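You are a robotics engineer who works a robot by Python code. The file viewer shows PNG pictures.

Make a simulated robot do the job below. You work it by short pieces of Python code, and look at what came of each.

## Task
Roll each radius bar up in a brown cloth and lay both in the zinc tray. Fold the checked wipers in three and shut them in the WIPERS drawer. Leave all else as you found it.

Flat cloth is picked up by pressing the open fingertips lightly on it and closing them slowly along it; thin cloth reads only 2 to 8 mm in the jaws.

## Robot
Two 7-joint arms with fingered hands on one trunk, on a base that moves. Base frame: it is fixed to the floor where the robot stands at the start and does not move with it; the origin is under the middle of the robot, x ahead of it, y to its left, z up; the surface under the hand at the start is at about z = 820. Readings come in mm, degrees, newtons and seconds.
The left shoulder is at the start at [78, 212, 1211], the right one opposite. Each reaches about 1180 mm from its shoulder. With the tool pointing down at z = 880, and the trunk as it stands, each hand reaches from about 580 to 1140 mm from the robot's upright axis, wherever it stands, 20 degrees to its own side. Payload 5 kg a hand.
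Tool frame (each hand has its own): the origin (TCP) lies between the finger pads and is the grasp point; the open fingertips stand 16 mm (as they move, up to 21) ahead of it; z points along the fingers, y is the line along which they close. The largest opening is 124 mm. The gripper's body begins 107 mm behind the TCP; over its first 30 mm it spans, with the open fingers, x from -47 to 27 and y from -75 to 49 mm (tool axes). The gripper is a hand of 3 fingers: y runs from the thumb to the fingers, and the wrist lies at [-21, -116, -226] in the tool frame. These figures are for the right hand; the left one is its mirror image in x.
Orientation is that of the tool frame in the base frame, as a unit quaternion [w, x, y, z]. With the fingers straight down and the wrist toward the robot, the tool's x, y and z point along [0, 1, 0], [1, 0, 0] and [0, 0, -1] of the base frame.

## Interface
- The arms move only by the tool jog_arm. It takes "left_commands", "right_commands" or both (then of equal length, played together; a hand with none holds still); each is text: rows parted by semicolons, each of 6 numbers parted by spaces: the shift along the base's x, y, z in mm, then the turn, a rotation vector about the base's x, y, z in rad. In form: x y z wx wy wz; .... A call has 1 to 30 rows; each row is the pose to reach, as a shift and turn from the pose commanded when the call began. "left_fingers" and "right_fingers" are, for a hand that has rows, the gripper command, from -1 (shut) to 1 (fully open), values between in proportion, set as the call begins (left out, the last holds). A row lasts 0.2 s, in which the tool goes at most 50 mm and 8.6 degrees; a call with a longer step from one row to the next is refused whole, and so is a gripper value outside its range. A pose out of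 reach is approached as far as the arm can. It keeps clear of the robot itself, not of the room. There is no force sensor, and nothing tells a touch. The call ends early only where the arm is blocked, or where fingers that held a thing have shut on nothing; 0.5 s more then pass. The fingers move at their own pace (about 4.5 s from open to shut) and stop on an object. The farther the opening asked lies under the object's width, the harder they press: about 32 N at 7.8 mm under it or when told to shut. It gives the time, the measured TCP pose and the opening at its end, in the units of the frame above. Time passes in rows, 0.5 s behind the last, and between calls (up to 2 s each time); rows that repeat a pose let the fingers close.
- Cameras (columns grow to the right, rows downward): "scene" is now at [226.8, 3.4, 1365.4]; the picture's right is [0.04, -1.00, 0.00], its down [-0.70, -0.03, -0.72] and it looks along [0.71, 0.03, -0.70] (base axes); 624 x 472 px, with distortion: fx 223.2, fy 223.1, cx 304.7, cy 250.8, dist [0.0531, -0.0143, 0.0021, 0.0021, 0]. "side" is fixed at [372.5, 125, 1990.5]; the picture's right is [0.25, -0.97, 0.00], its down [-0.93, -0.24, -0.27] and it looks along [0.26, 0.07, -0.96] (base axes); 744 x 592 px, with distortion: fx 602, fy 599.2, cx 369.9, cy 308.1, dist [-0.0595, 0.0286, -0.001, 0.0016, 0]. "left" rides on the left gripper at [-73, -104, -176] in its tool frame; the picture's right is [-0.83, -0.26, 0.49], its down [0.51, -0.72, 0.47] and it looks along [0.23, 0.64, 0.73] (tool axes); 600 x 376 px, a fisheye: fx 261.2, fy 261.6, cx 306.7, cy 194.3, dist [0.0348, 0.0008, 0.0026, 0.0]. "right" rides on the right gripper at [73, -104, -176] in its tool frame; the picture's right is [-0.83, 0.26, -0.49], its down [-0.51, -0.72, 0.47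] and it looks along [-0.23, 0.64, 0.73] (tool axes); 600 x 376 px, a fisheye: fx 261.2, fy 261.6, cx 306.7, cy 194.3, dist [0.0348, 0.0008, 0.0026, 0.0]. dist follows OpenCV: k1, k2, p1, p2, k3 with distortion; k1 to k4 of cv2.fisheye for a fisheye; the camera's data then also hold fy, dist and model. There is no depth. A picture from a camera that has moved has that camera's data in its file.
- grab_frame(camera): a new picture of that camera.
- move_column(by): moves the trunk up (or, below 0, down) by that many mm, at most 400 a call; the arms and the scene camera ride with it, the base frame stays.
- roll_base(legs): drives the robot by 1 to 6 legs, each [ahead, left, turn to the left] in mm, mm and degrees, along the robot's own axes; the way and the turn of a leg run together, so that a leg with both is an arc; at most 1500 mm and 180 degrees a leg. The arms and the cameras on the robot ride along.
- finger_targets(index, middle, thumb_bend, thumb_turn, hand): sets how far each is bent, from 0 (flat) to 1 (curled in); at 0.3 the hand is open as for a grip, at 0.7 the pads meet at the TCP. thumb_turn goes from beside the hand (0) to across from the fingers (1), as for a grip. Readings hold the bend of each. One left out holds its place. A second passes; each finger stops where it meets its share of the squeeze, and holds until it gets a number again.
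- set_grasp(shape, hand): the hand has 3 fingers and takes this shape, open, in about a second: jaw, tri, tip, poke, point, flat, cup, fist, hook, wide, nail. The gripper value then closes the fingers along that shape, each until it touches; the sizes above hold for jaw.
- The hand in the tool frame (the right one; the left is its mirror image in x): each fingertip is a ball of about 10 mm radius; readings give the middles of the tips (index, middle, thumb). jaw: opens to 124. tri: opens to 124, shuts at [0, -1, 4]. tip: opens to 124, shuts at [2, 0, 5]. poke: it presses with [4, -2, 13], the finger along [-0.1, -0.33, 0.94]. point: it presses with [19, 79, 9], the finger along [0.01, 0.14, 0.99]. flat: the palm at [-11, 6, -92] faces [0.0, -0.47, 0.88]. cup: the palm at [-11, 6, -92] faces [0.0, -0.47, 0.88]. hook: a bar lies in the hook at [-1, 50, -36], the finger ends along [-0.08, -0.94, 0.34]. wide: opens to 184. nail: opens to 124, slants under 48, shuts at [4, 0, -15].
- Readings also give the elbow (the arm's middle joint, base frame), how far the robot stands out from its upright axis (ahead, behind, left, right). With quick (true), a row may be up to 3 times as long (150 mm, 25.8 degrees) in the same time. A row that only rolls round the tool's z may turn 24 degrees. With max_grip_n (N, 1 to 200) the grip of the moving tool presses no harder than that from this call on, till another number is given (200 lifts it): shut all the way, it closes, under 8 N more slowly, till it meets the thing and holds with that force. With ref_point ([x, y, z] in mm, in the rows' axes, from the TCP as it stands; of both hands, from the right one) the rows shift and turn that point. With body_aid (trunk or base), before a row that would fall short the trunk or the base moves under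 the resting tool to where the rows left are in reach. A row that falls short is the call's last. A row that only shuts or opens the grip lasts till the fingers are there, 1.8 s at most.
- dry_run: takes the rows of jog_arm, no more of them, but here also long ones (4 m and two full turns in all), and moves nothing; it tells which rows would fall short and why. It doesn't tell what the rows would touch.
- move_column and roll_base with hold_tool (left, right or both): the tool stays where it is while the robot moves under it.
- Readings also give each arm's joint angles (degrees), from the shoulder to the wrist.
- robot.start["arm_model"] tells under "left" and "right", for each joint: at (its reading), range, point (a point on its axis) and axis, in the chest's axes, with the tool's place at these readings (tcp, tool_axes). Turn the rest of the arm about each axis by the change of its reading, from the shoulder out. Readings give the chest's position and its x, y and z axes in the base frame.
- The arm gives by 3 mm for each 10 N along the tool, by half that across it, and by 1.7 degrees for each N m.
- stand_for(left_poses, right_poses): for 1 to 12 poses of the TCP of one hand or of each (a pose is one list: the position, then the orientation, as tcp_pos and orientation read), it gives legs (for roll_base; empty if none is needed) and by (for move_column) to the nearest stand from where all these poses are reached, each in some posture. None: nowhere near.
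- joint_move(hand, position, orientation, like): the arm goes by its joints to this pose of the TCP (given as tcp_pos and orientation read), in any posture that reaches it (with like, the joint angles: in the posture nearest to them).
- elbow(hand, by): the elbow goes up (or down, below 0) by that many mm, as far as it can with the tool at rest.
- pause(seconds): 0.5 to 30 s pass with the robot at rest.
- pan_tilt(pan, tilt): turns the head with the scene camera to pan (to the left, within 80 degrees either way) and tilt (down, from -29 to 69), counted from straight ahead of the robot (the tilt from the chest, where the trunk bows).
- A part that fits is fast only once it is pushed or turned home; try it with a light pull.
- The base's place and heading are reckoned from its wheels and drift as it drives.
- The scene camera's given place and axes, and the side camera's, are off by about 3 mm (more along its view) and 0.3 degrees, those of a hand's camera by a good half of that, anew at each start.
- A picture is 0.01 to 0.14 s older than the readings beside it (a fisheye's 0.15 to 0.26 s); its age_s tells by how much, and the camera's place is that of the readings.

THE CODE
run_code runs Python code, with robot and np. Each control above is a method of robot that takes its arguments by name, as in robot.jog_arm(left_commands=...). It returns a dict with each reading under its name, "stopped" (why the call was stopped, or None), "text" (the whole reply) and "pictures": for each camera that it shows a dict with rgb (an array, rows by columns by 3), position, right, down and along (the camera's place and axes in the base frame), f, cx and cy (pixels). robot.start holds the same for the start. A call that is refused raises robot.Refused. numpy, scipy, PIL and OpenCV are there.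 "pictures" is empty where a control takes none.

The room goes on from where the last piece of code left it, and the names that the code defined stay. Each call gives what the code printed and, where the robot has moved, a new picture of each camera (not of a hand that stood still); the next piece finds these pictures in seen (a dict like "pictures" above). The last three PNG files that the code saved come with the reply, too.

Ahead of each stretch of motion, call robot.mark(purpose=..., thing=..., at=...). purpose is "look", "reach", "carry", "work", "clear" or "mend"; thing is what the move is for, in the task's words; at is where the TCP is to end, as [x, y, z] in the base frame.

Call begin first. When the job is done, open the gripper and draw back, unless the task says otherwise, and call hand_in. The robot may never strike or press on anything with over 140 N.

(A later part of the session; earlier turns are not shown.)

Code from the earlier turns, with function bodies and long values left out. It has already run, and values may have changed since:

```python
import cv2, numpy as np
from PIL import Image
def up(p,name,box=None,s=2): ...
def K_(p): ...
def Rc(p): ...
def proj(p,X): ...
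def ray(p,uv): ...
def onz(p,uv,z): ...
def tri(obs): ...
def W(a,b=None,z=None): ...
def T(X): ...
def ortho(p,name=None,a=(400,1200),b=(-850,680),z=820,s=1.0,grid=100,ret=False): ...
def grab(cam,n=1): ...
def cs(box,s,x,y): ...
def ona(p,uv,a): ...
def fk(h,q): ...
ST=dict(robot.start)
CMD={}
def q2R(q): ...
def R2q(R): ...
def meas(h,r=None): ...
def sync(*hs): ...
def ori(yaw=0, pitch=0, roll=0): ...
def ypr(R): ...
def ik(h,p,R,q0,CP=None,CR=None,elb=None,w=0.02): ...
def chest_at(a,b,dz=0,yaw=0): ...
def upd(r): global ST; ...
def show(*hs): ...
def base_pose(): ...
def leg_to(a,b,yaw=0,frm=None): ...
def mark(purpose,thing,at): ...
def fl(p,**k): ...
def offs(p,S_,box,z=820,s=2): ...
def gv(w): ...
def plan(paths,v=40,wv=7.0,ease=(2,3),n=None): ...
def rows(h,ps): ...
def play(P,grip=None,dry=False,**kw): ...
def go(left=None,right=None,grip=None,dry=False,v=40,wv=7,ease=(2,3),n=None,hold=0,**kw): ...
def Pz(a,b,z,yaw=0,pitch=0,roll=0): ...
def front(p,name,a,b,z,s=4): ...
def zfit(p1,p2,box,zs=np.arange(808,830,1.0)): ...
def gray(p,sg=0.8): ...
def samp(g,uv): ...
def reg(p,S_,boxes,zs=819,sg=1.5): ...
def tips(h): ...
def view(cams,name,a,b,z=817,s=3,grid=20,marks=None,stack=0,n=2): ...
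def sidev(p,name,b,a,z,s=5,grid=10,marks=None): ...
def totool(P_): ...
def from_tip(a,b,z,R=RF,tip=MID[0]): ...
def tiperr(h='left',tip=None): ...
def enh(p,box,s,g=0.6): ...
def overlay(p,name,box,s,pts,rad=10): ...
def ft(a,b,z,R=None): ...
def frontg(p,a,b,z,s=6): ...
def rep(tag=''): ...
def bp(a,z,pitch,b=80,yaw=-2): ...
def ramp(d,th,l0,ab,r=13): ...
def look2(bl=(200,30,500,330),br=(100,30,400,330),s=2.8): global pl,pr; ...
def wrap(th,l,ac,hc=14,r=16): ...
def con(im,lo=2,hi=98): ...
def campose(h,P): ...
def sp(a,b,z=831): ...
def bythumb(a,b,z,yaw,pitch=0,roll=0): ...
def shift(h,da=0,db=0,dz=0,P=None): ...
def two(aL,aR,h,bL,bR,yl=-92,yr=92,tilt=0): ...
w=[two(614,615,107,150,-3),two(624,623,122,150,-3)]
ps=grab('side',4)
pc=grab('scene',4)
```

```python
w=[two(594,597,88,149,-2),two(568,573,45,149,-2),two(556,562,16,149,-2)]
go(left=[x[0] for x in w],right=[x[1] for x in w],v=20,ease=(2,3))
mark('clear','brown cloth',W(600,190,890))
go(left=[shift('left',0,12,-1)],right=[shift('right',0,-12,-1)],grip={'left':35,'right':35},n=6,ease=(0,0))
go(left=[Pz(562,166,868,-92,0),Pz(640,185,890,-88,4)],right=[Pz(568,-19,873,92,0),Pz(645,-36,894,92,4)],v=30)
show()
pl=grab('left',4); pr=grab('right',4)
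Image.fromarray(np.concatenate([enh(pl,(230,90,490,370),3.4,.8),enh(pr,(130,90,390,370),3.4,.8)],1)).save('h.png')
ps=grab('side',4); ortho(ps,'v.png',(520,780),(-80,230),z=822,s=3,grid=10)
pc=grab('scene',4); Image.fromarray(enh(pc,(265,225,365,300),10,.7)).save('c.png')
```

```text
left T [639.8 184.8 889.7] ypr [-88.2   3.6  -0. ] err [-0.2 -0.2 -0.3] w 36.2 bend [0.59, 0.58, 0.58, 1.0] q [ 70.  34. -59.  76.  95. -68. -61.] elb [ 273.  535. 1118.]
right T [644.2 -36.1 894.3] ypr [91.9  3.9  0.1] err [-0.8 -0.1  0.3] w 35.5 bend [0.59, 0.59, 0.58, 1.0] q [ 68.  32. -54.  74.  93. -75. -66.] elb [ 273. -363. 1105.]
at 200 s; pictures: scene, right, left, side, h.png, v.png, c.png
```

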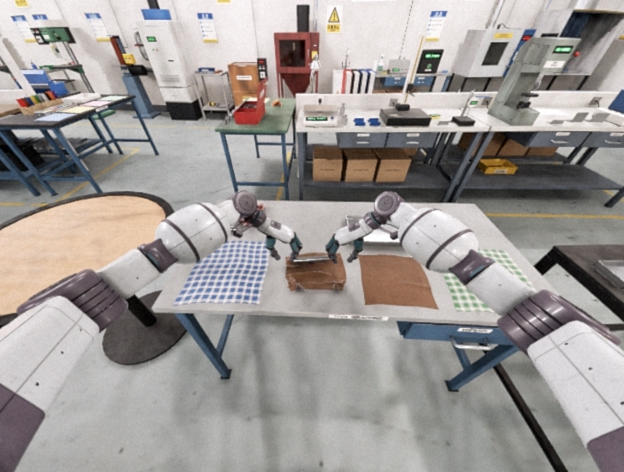

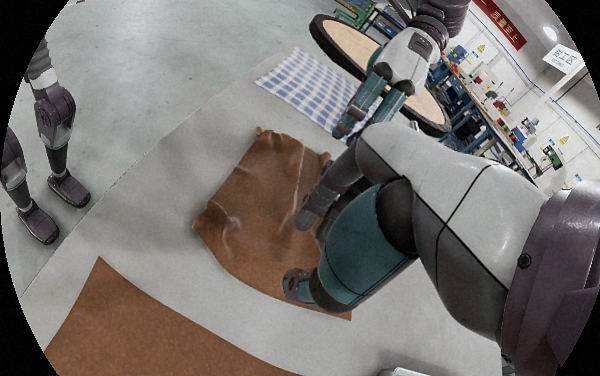

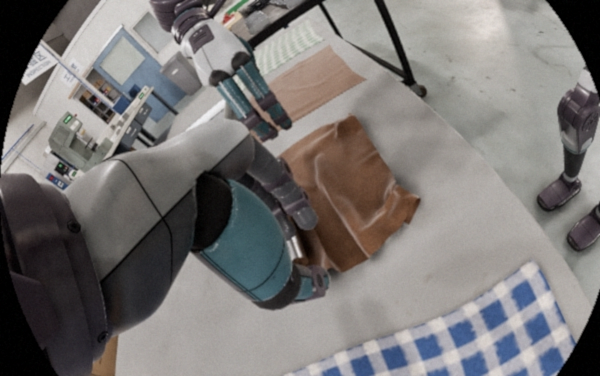

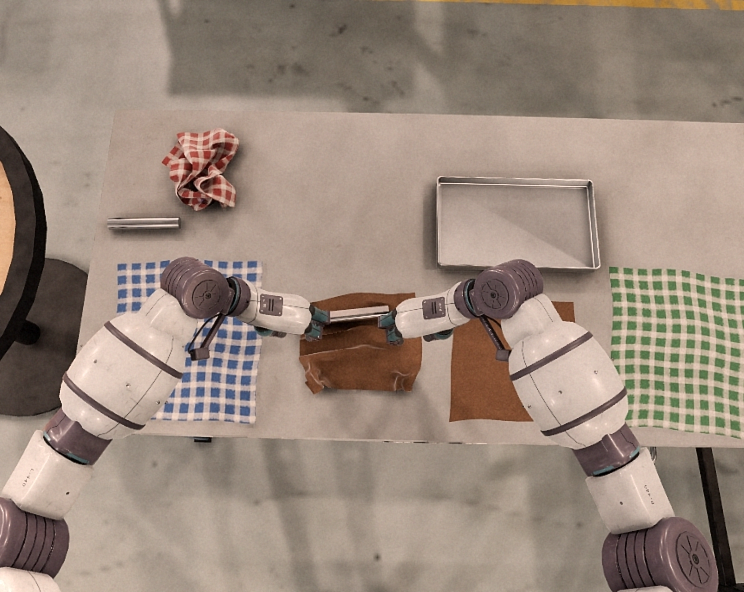

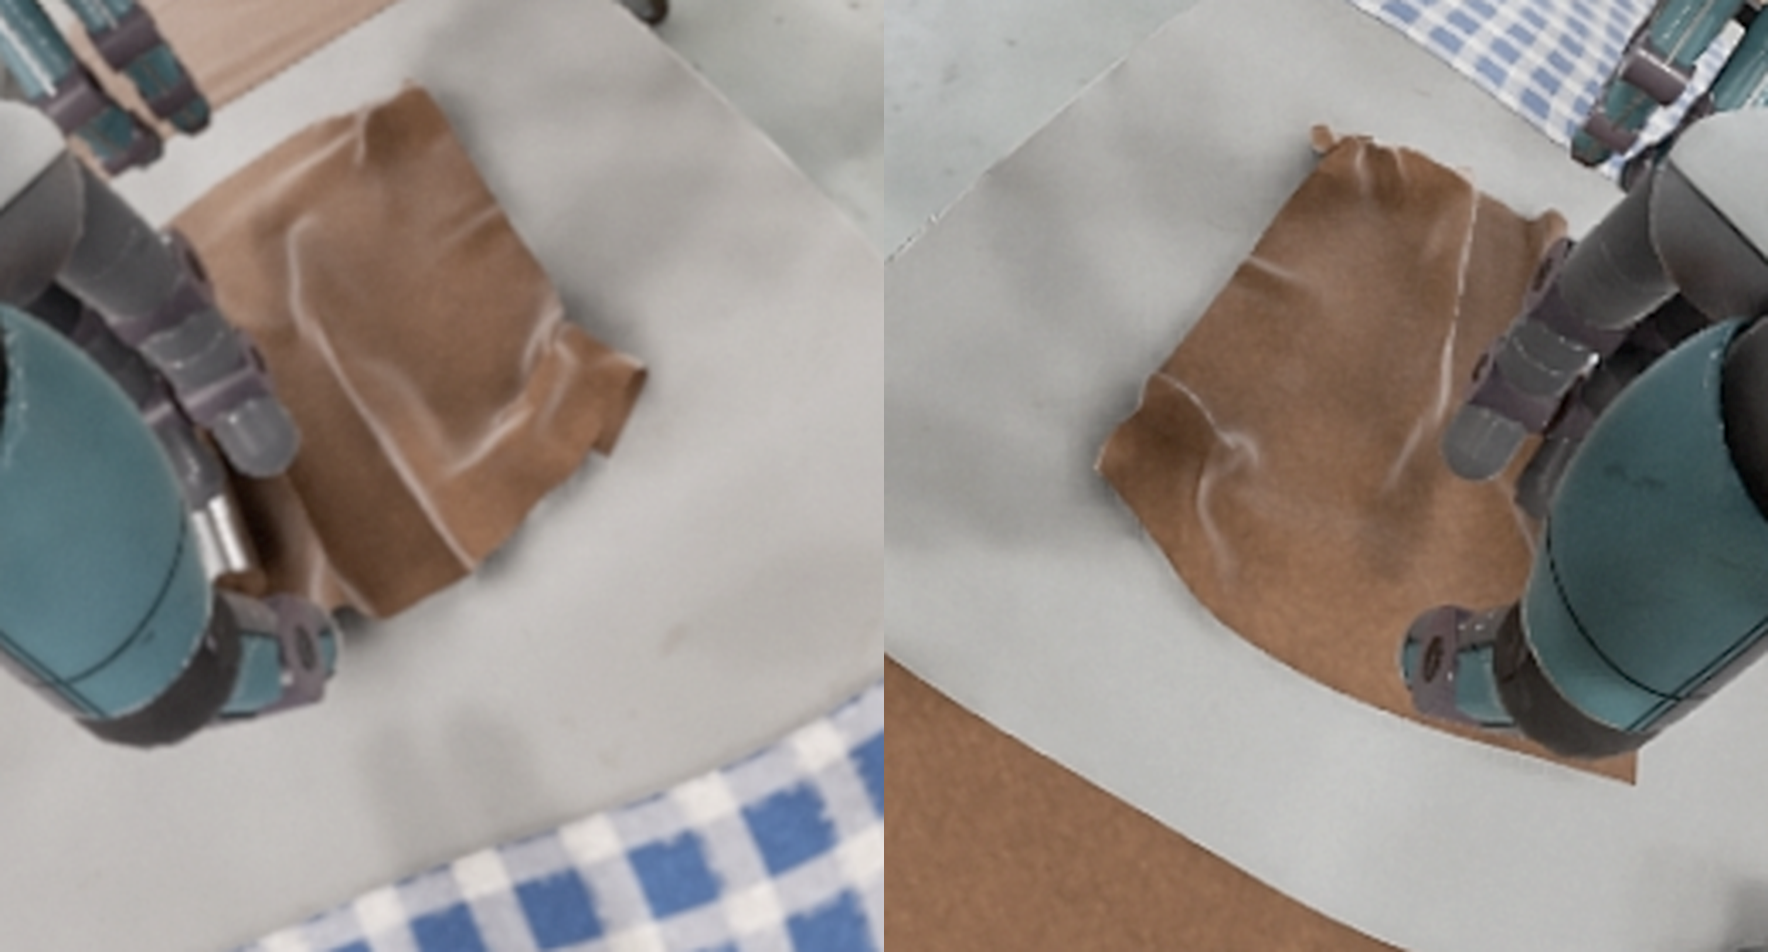

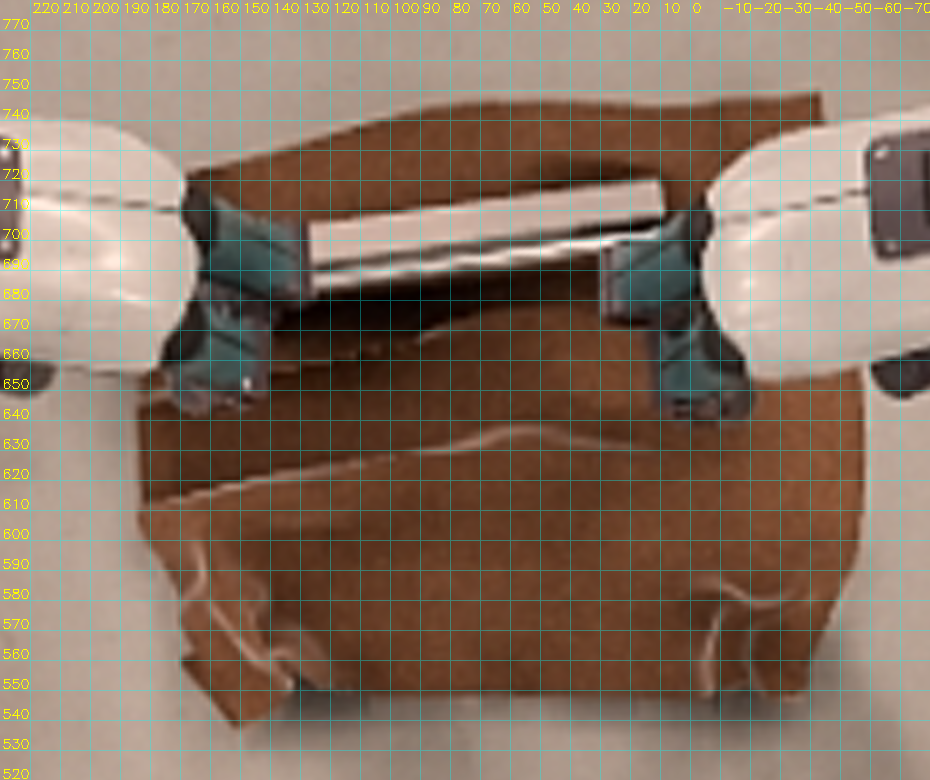

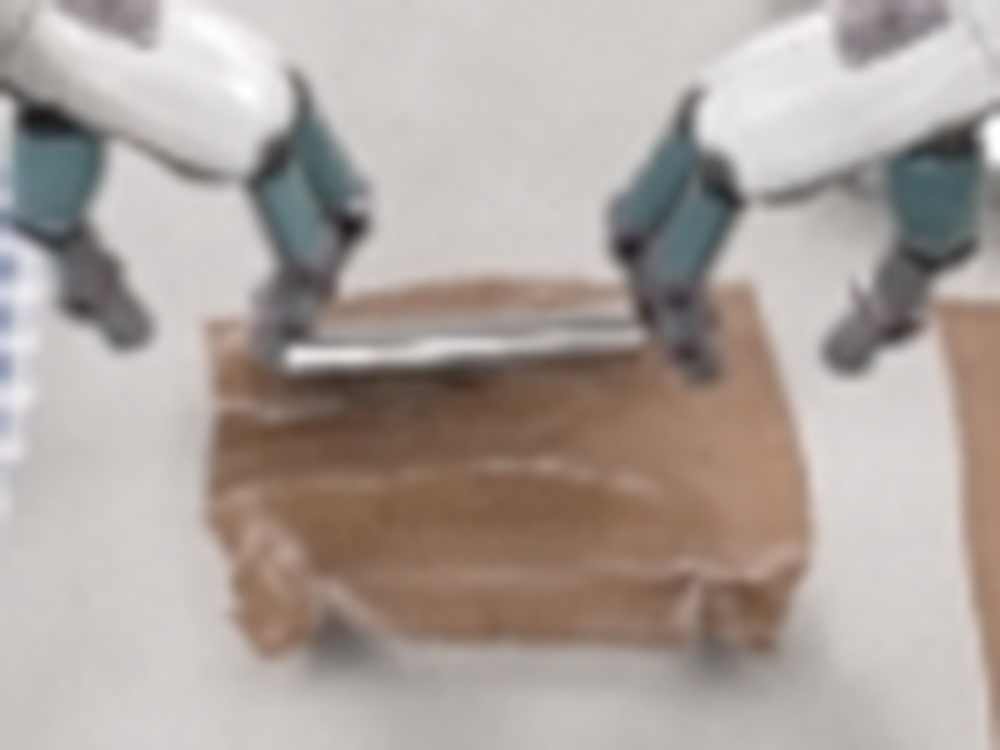

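```python
P=Pz(698,76,866,8,0.5)
mark('reach','radius bar',W(698,76,838))
go(left=[Pz(625,235,905,-88,4),Pz(600,275,915,-88,4)],right=[Pz(672,15,900,48,3),P],grip={'right':40},v=35,wv=7.5)
show('right')
pr=grab('right',4)
view([pr],'vr.png',(640,760),(-10,180),z=833,s=6,grid=10)
ps=grab('side',4); ortho(ps,'v.png',(440,800),(-400,-80),z=819,s=3,grid=20)
```

```text
right T [697.4  76.8 866.7] ypr [7.9 0.6 0.1] err [-0.6  0.8  0.7] w 39.0 bend [0.57, 0.57, 0.57, 1.0] q [ 62.  21. -56.  86.  24. -71.  43.] elb [ 273. -275. 1043.]
at 203 s; pictures: scene, right, left, side, vr.png, v.png
```

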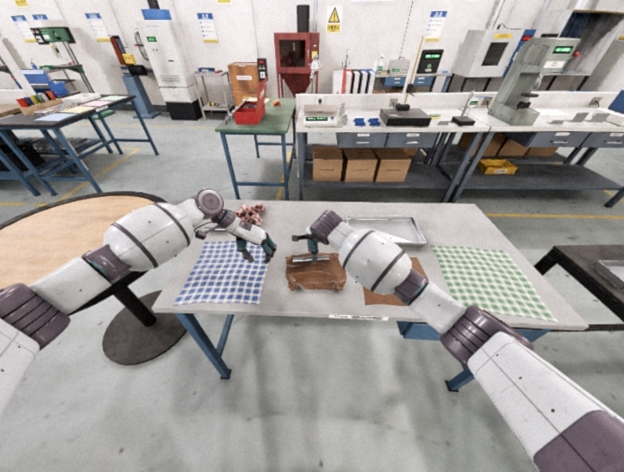

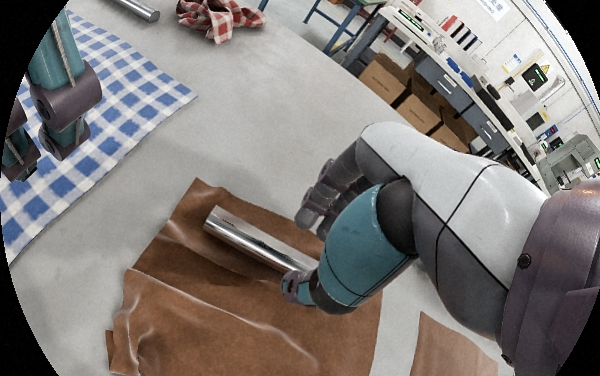

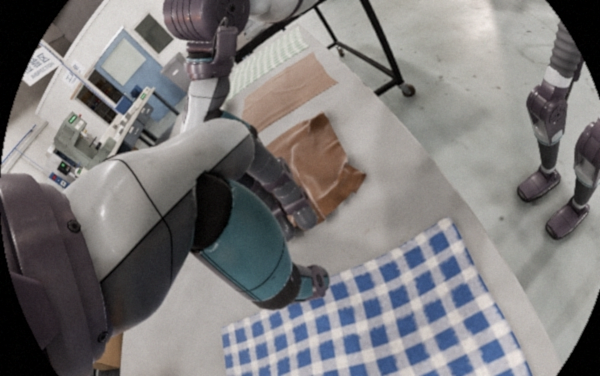

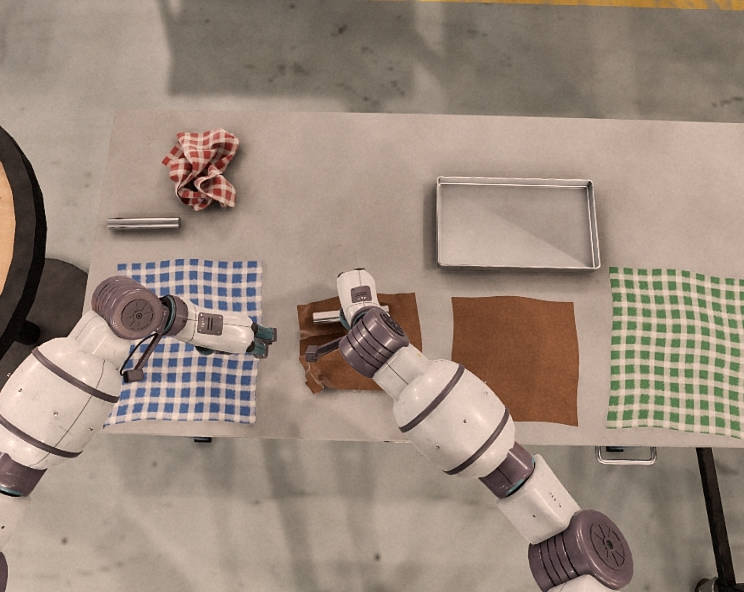

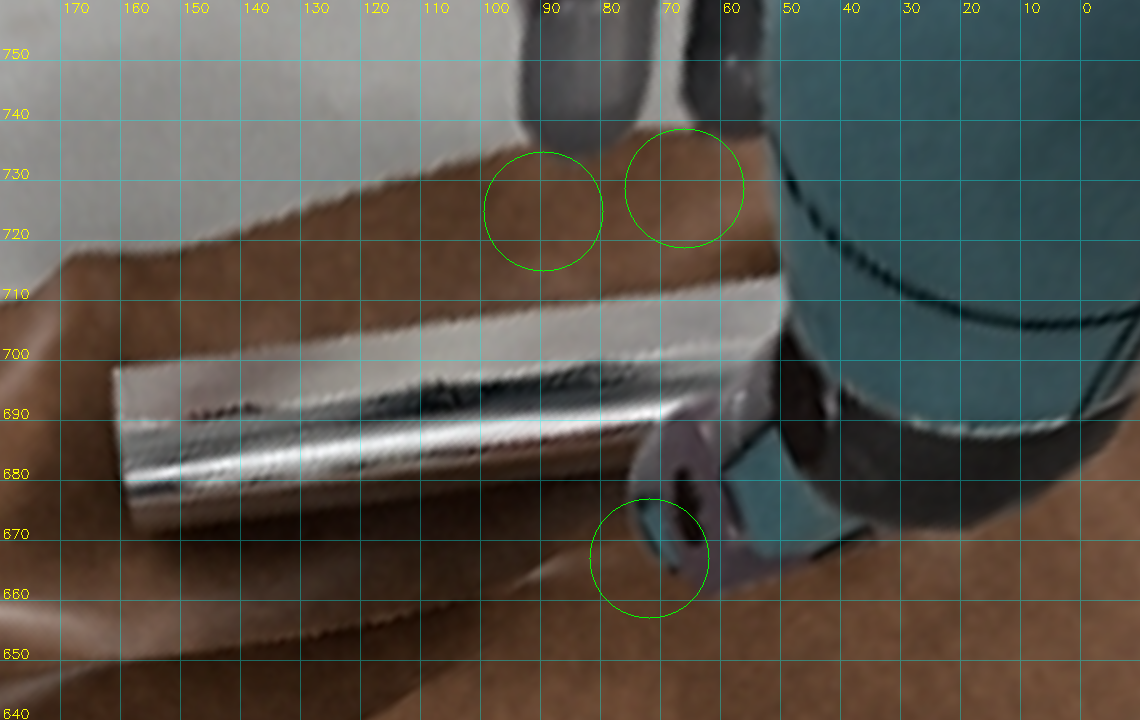

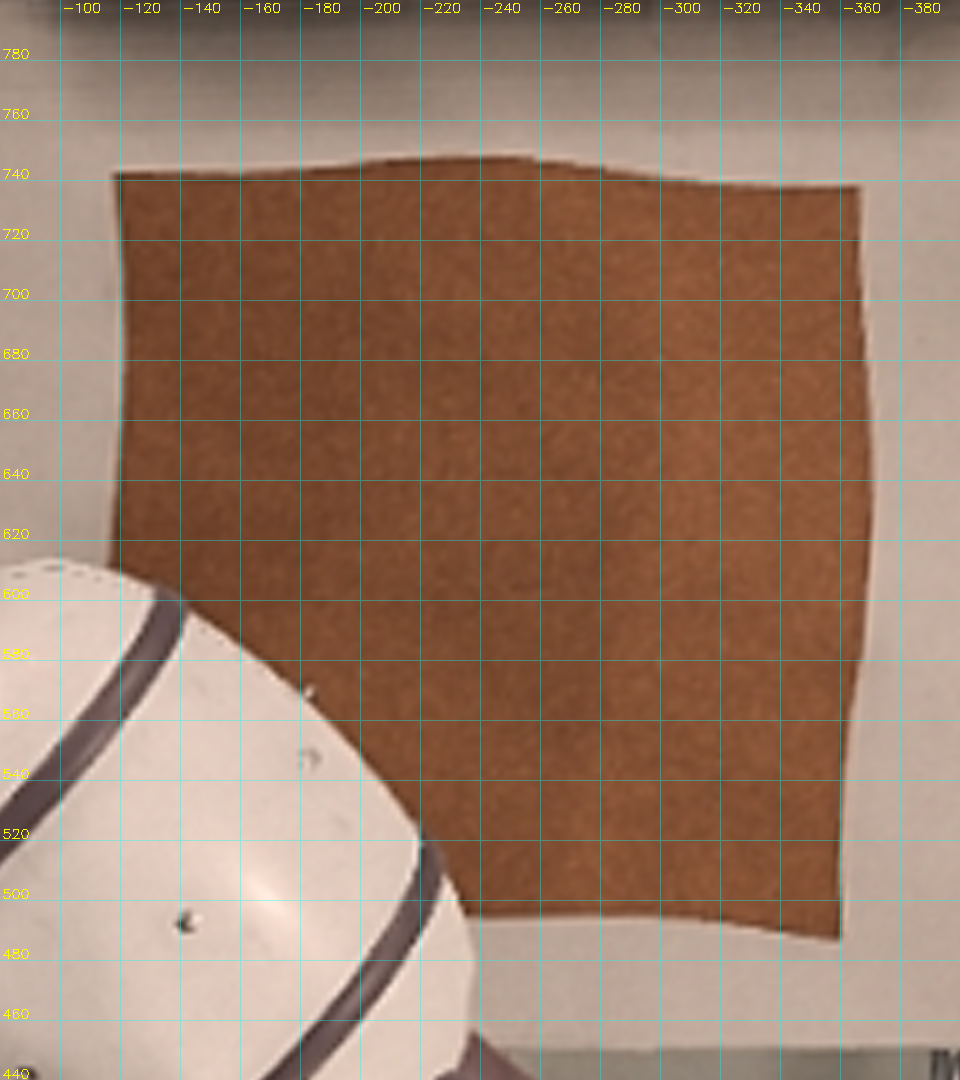

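```python
go(right=[Pz(697.5,83,838.7,8,0.8)],grip={'right':33},v=12,ease=(1,2))
show('right')
go(right=[CMD['right']],grip={'right':10},n=1,hold=3)
show('right')
mark('carry','radius bar',W(568,-240,839))
go(right=[Pz(697,82,885,8,0.8)],v=15,ease=(2,2))
show('right')
pr=grab('right',4); Image.fromarray(enh(pr,(100,130,420,376),3,.8)).save('h.png')
view([pr],'vr.png',(640,760),(-10,180),z=880,s=5,grid=10)
```

```text
right T [696.9  82.7 839. ] ypr [8.  0.8 0. ] err [-0.6 -0.3  0.3] w 33.6 bend [0.6, 0.59, 0.6, 1.0] q [ 60.  20. -56.  83.  22. -68.  43.] elb [ 267. -266. 1032.]
right T [696.7  82.8 839.3] ypr [ 8.  1. -0.] err [-0.8 -0.2  0.6] w 17.9 bend [0.65, 0.64, 0.64, 1.0] q [ 60.  20. -56.  84.  22. -68.  43.] elb [ 267. -266. 1032.]
right T [695.9  81.9 885.5] ypr [ 8.  1. -0.] err [-1.1 -0.1  0.5] w 17.9 bend [0.65, 0.64, 0.64, 1.0] q [ 62.  20. -55.  87.  23. -73.  43.] elb [ 276. -273. 1047.]
at 208 s; pictures: scene, right, side, h.png, vr.png
```

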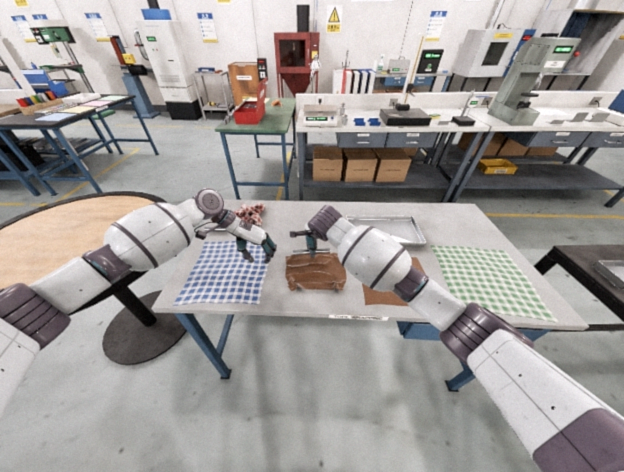

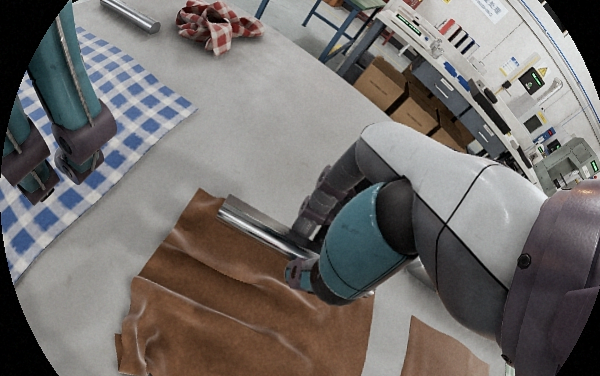

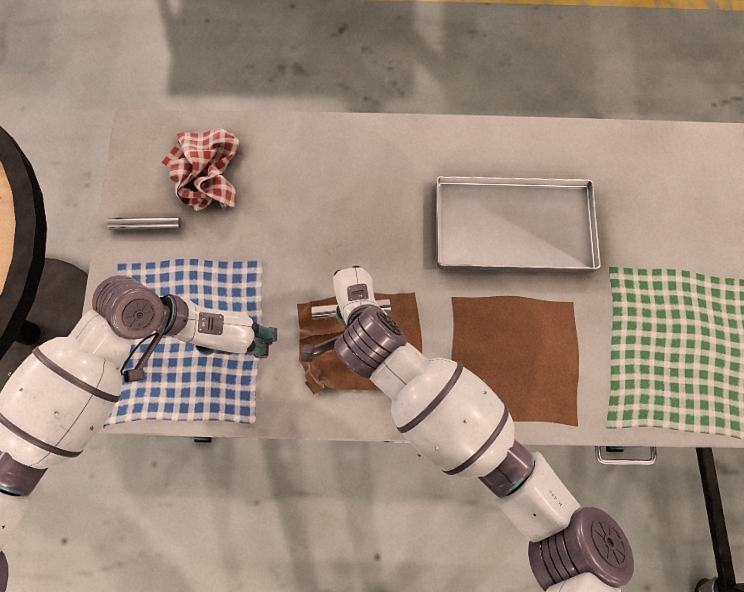

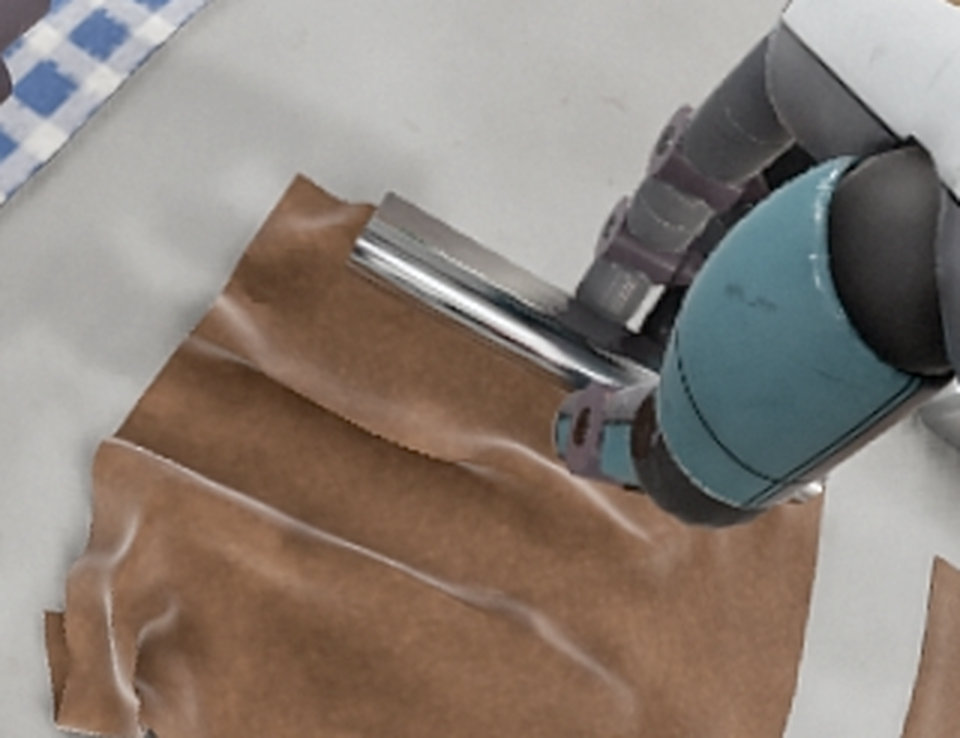

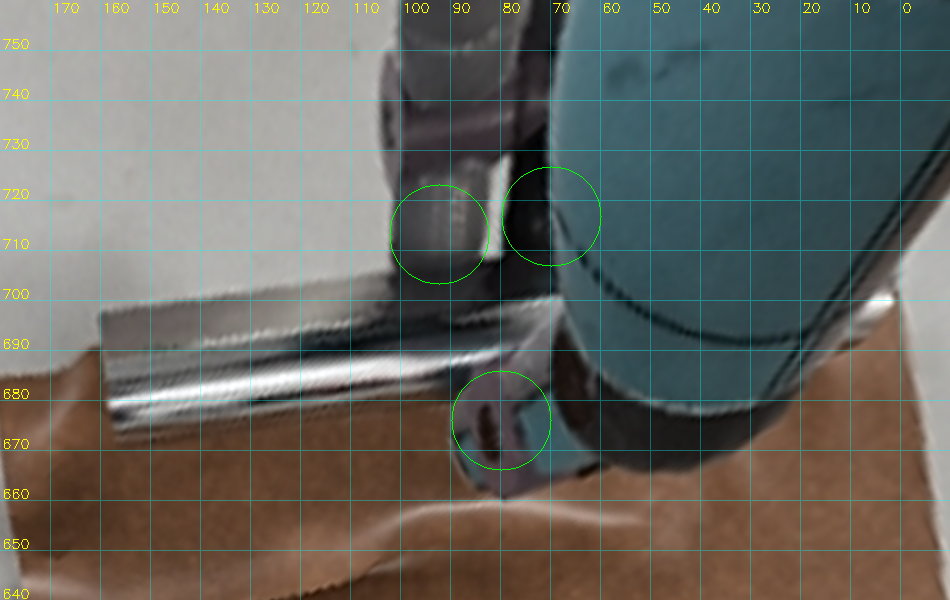

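```python
print(base_pose(), ST['stands out'])
leg=leg_to(-135,-240,0); print(leg)
r=upd(robot.roll_base(legs=[leg])); print(r['stopped'],base_pose()); sync('left','right'); show()
pr=grab('right',4); pl=grab('left',4); ps=grab('side',4); pc=grab('scene',4)
view([pr],'vr.png',(460,780),(-400,-80),z=821,s=3,grid=20)
ortho(pc,'fl.png',(-300,900),(-1400,300),z=30,s=0.6,grid=100)
```

```text
(np.float64(-108.87698704770995), np.float64(79.63298117873525), 0.0) [870.0, 260.0, 620.0, 450.0]
[-26.123012952290054, -319.63298117873524, 0.0]
None (np.float64(-132.9074040808312), np.float64(-244.05751768895513), -0.09999999999999964)
left T [575.3 -46.4 914.3] ypr [-88.2   3.6   0.1] err [0. 0. 0.] w 36.2 bend [0.59, 0.58, 0.58, 1.0] q [ 67.  45. -56.  84.  99. -70. -63.] elb [ 196.  284. 1136.]
right T [ 670.1 -238.6  885.1] ypr [8.  0.8 0. ] err [0. 0. 0.] w 17.9 bend [0.65, 0.64, 0.64, 1.0] q [ 62.  20. -55.  87.  23. -73.  43.] elb [ 252. -595. 1047.]
at 212 s; pictures: scene, right, left, side, vr.png, fl.png
```

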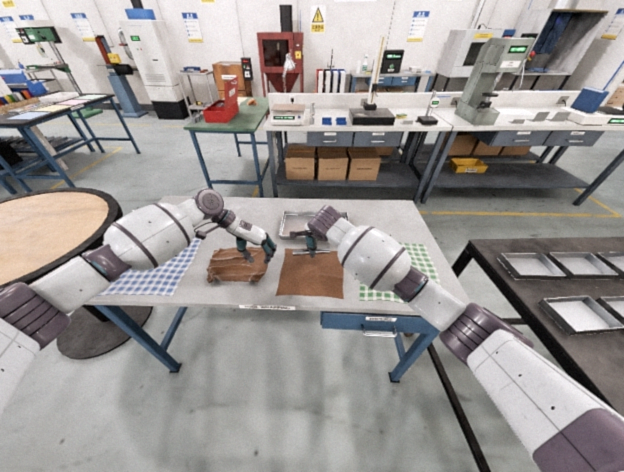

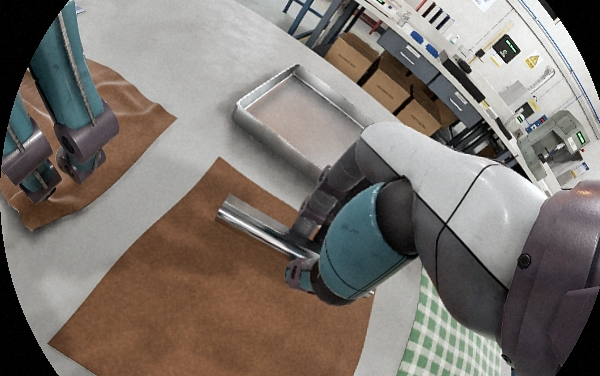

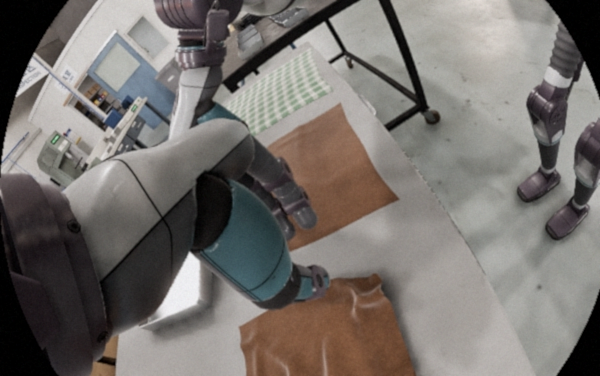

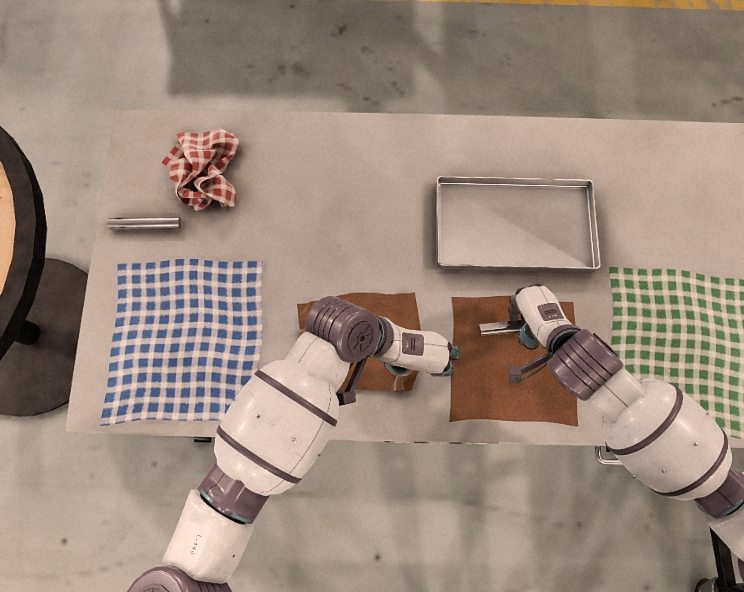

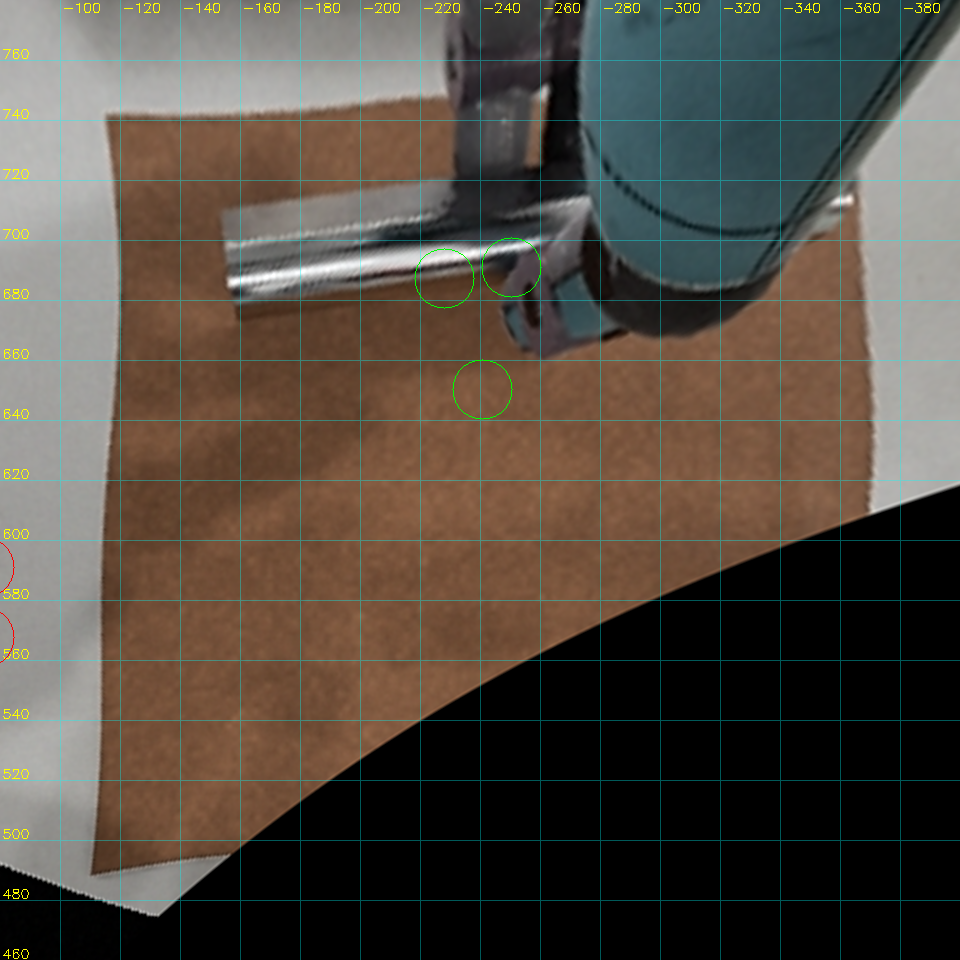

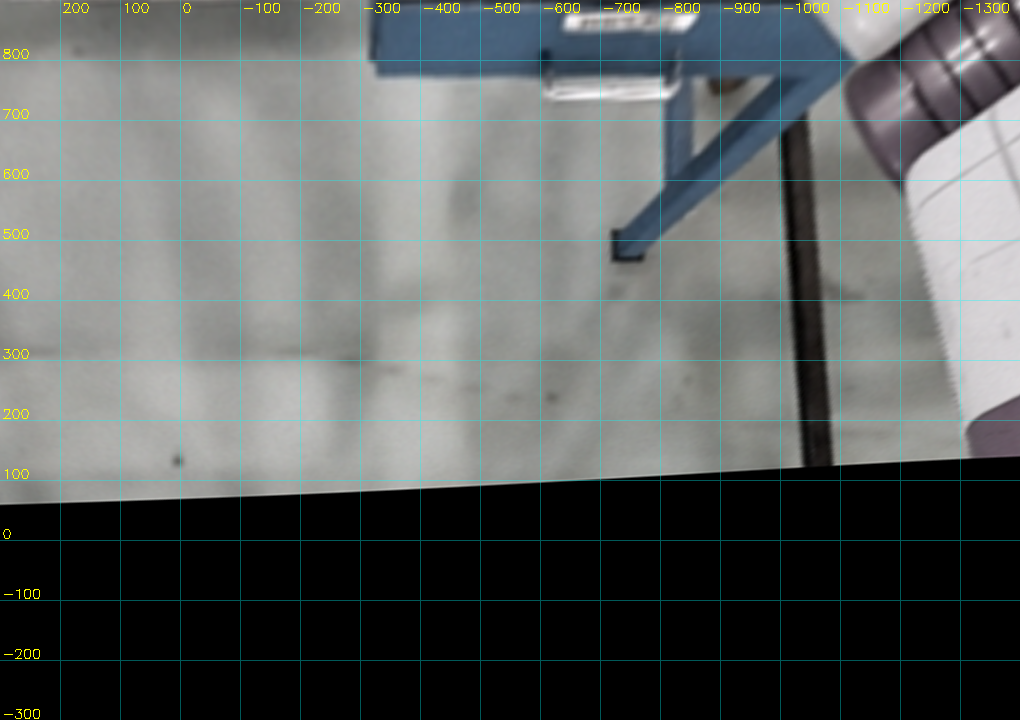

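```python
mark('carry','radius bar',W(568,-240.5,839))
go(right=[Pz(590,-240.5,868,1,0.8),Pz(568,-240.5,848,-0.5,0.8),Pz(568,-240.5,838.2,-0.5,0.8)],v=22,ease=(2,4))
show('right')
```

```text
right T [ 567.5 -241.3  841.5] ypr [-0.5  1.1 -0. ] err [-0.5 -0.8  3.3] w 17.6 bend [0.65, 0.64, 0.64, 1.0] q [ 53.  24. -57. 101.  13. -81.  58.] elb [ 193. -619.  999.]
at 214 s; pictures: scene, right, side
```

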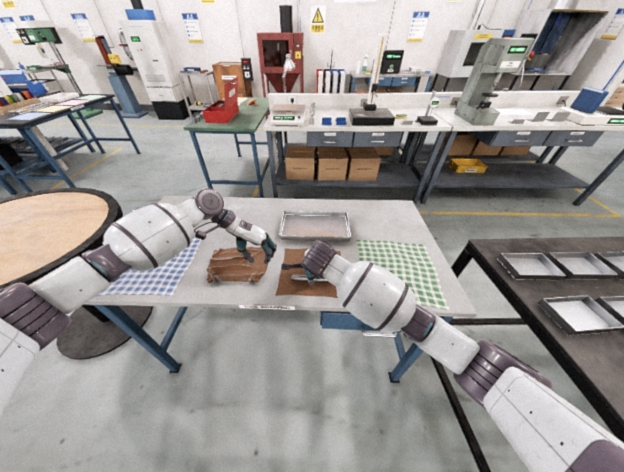

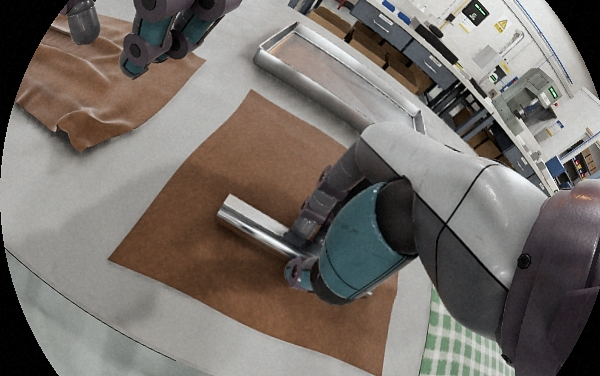

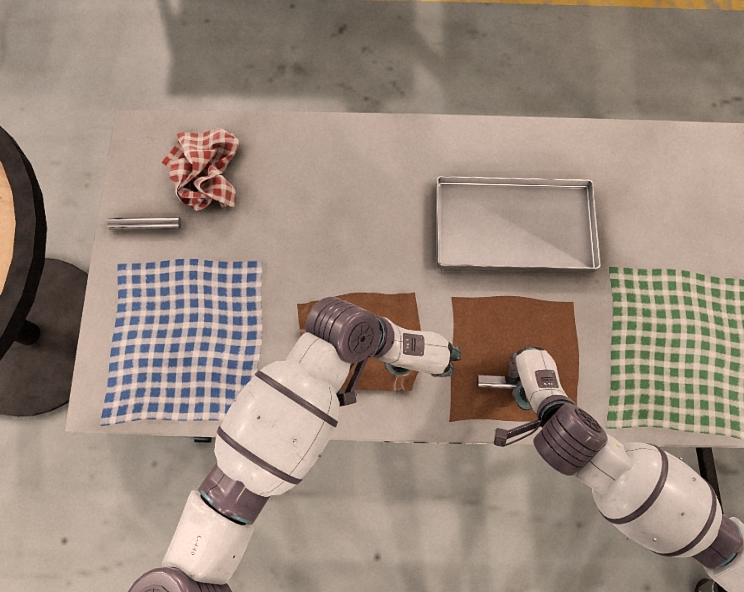

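```python
mark('clear','radius bar',W(560,-250,880))
go(right=[Pz(568,-241,841.0,-0.5,0.8)],grip={'right':33},n=1,hold=3)
TH_=np.array([0,-25,3.8])
PL=bythumb(492,-118,850,-101,1.5); PR=bythumb(495,-355,855,101,1.5)
mark('reach','brown cloth (near corners)',PL[0])
go(left=[shift('left',-8,0,0),Pz(520,-75,895,-95,3),PL],right=[Pz(567,-243,875,2,0.8),Pz(525,-305,885,58,1),PR],grip={'left':28,'right':29},v=30,wv=8)
show(); print(T(tips('left')),T(tips('right')))
pl=grab('left',4); pr=grab('right',4)
view([pl],'vl.png',(460,600),(-220,-90),z=817,s=6,grid=10)
view([pr],'vr.png',(460,600),(-390,-260),z=822,s=6,grid=10)
ps=grab('side',4); ortho(ps,'v.png',(460,660),(-400,-80),z=830,s=3,grid=10)
```

```text
left T [ 486.6 -143.2  854.7] ypr [-101.1    1.6   -0.1] err [-0.6 -0.8  0.2] w 25.9 bend [0.61, 0.61, 0.62, 1.0] q [ 63.  41. -62.  93.  93. -70. -63.] elb [ 194.  259. 1100.]
right T [ 491.2 -331.   860.3] ypr [101.    1.8  -0.3] err [ 1.  -0.4  0.8] w 29.1 bend [0.6, 0.61, 0.6, 1.0] q [ 63.  40. -62.  93.  93. -69. -62.] elb [ 200. -738. 1099.]
[[ 474.6 -165.   850.2]
 [ 496.2 -169.6  850. ]
 [ 491.6 -120.1  850.5]] [[ 477.4 -309.3  856.4]
 [ 501.3 -304.6  856. ]
 [ 495.9 -355.1  857.3]]
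at 220 s; pictures: scene, right, left, side, vl.png, vr.png, v.png
```

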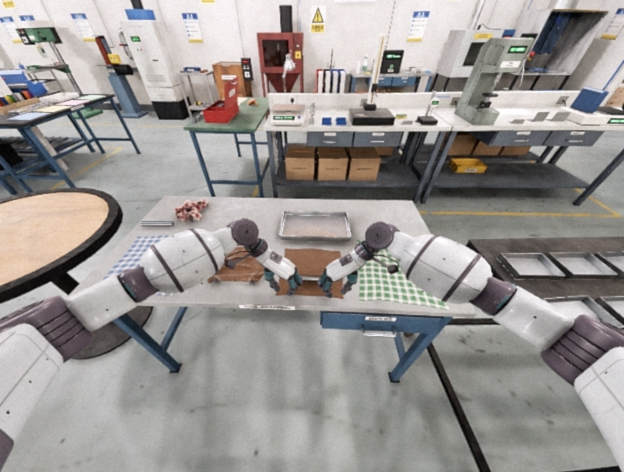

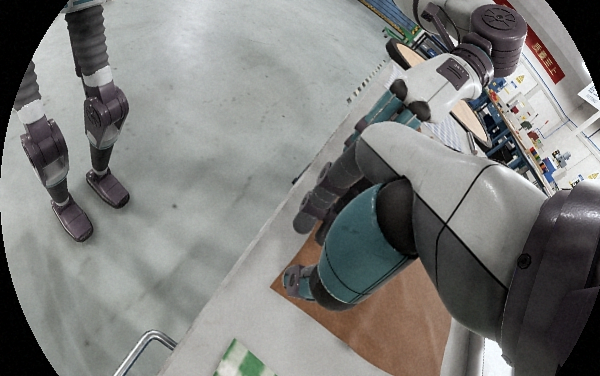

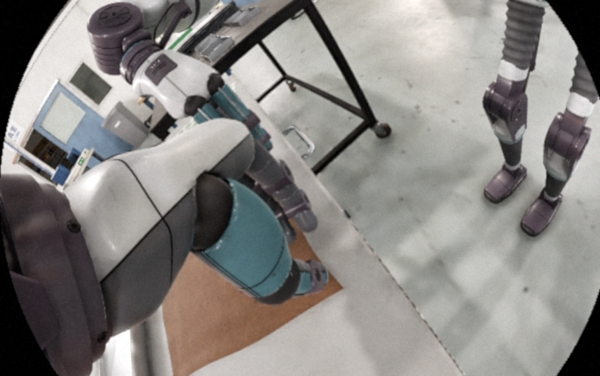

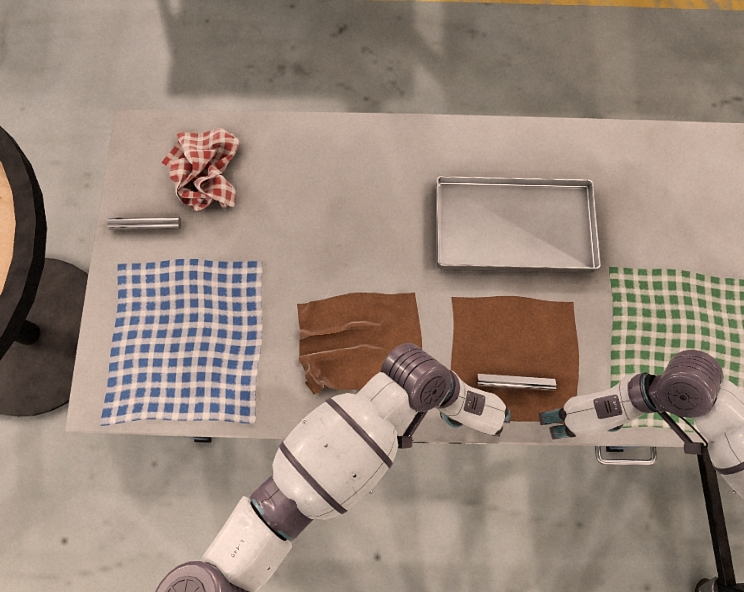

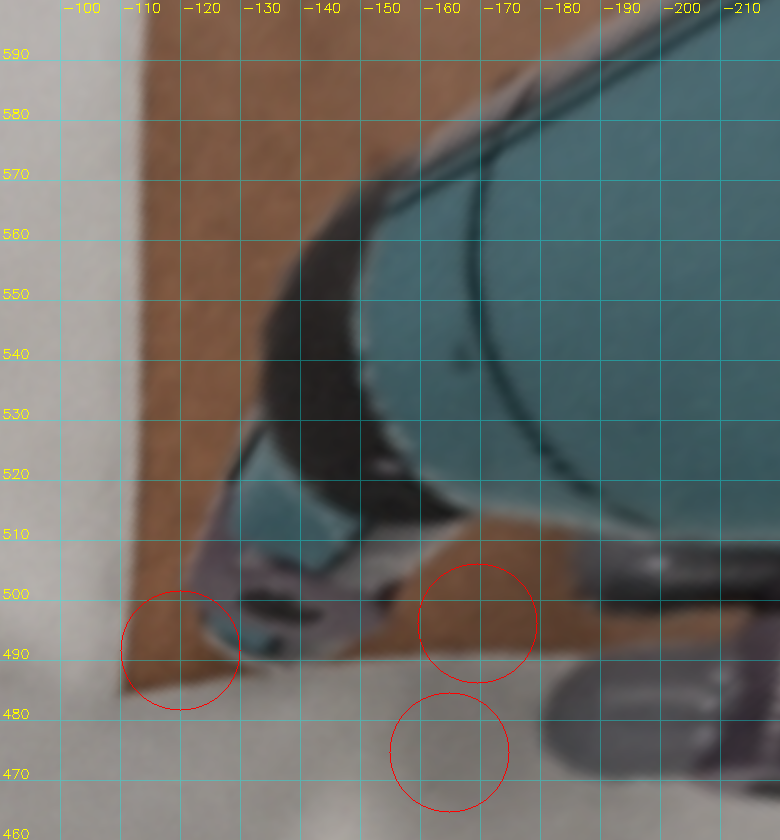

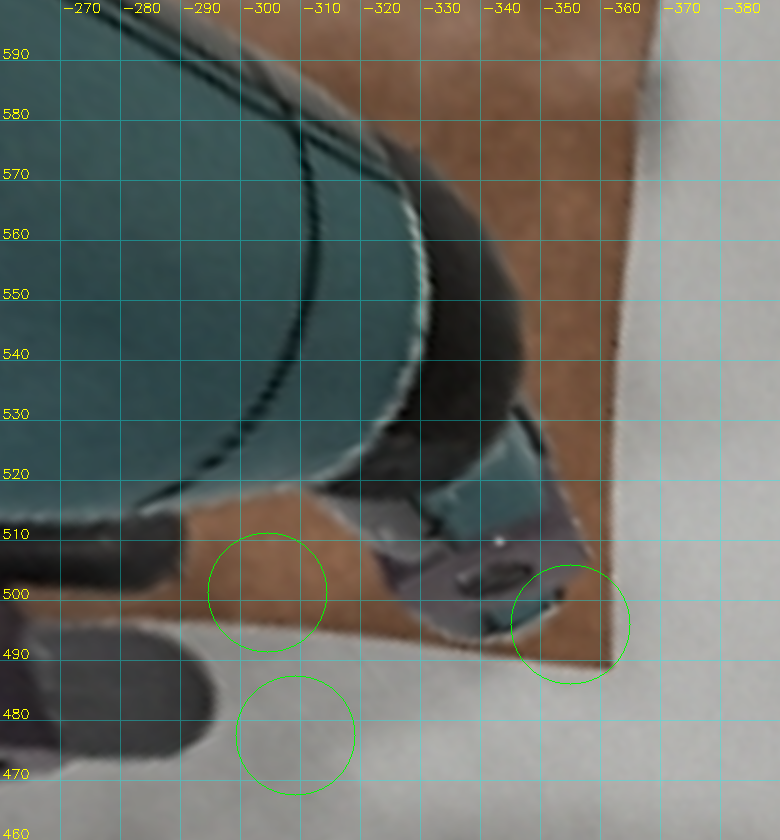

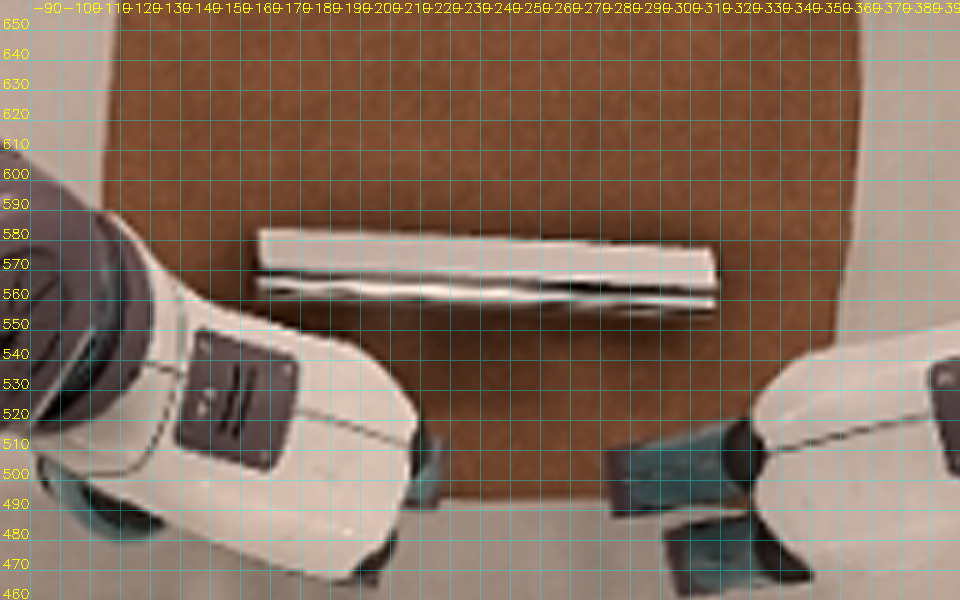

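```python
PL=bythumb(494.3,-114.5,825.0,-101,2.0); PR=bythumb(496,-357.3,830.5,101,2.0)
go(left=[PL],right=[PR],grip={'left':30},v=10,ease=(1,2))
show(); print(T(tips('left')),T(tips('right')))
```

```text
left T [ 488.4 -139.6  832.4] ypr [-101.1    1.9   -0. ] err [-1.2 -0.8  2.7] w 29.1 bend [0.6, 0.61, 0.61, 1.0] q [ 62.  40. -62.  91.  93. -69. -66.] elb [ 190.  256. 1090.]
right T [ 491.6 -333.5  836.6] ypr [100.9   2.2  -0.3] err [ 0.3 -0.6  1.4] w 29.1 bend [0.6, 0.61, 0.6, 1.0] q [ 63.  40. -63.  91.  93. -68. -64.] elb [ 197. -736. 1092.]
[[ 475.4 -161.7  828.9]
 [ 498.6 -165.   828.1]
 [ 494.3 -114.   827.4]] [[ 477.7 -311.8  832.8]
 [ 501.7 -307.2  832.5]
 [ 496.2 -357.7  833.5]]
at 221 s; pictures: scene, right, left, side
```

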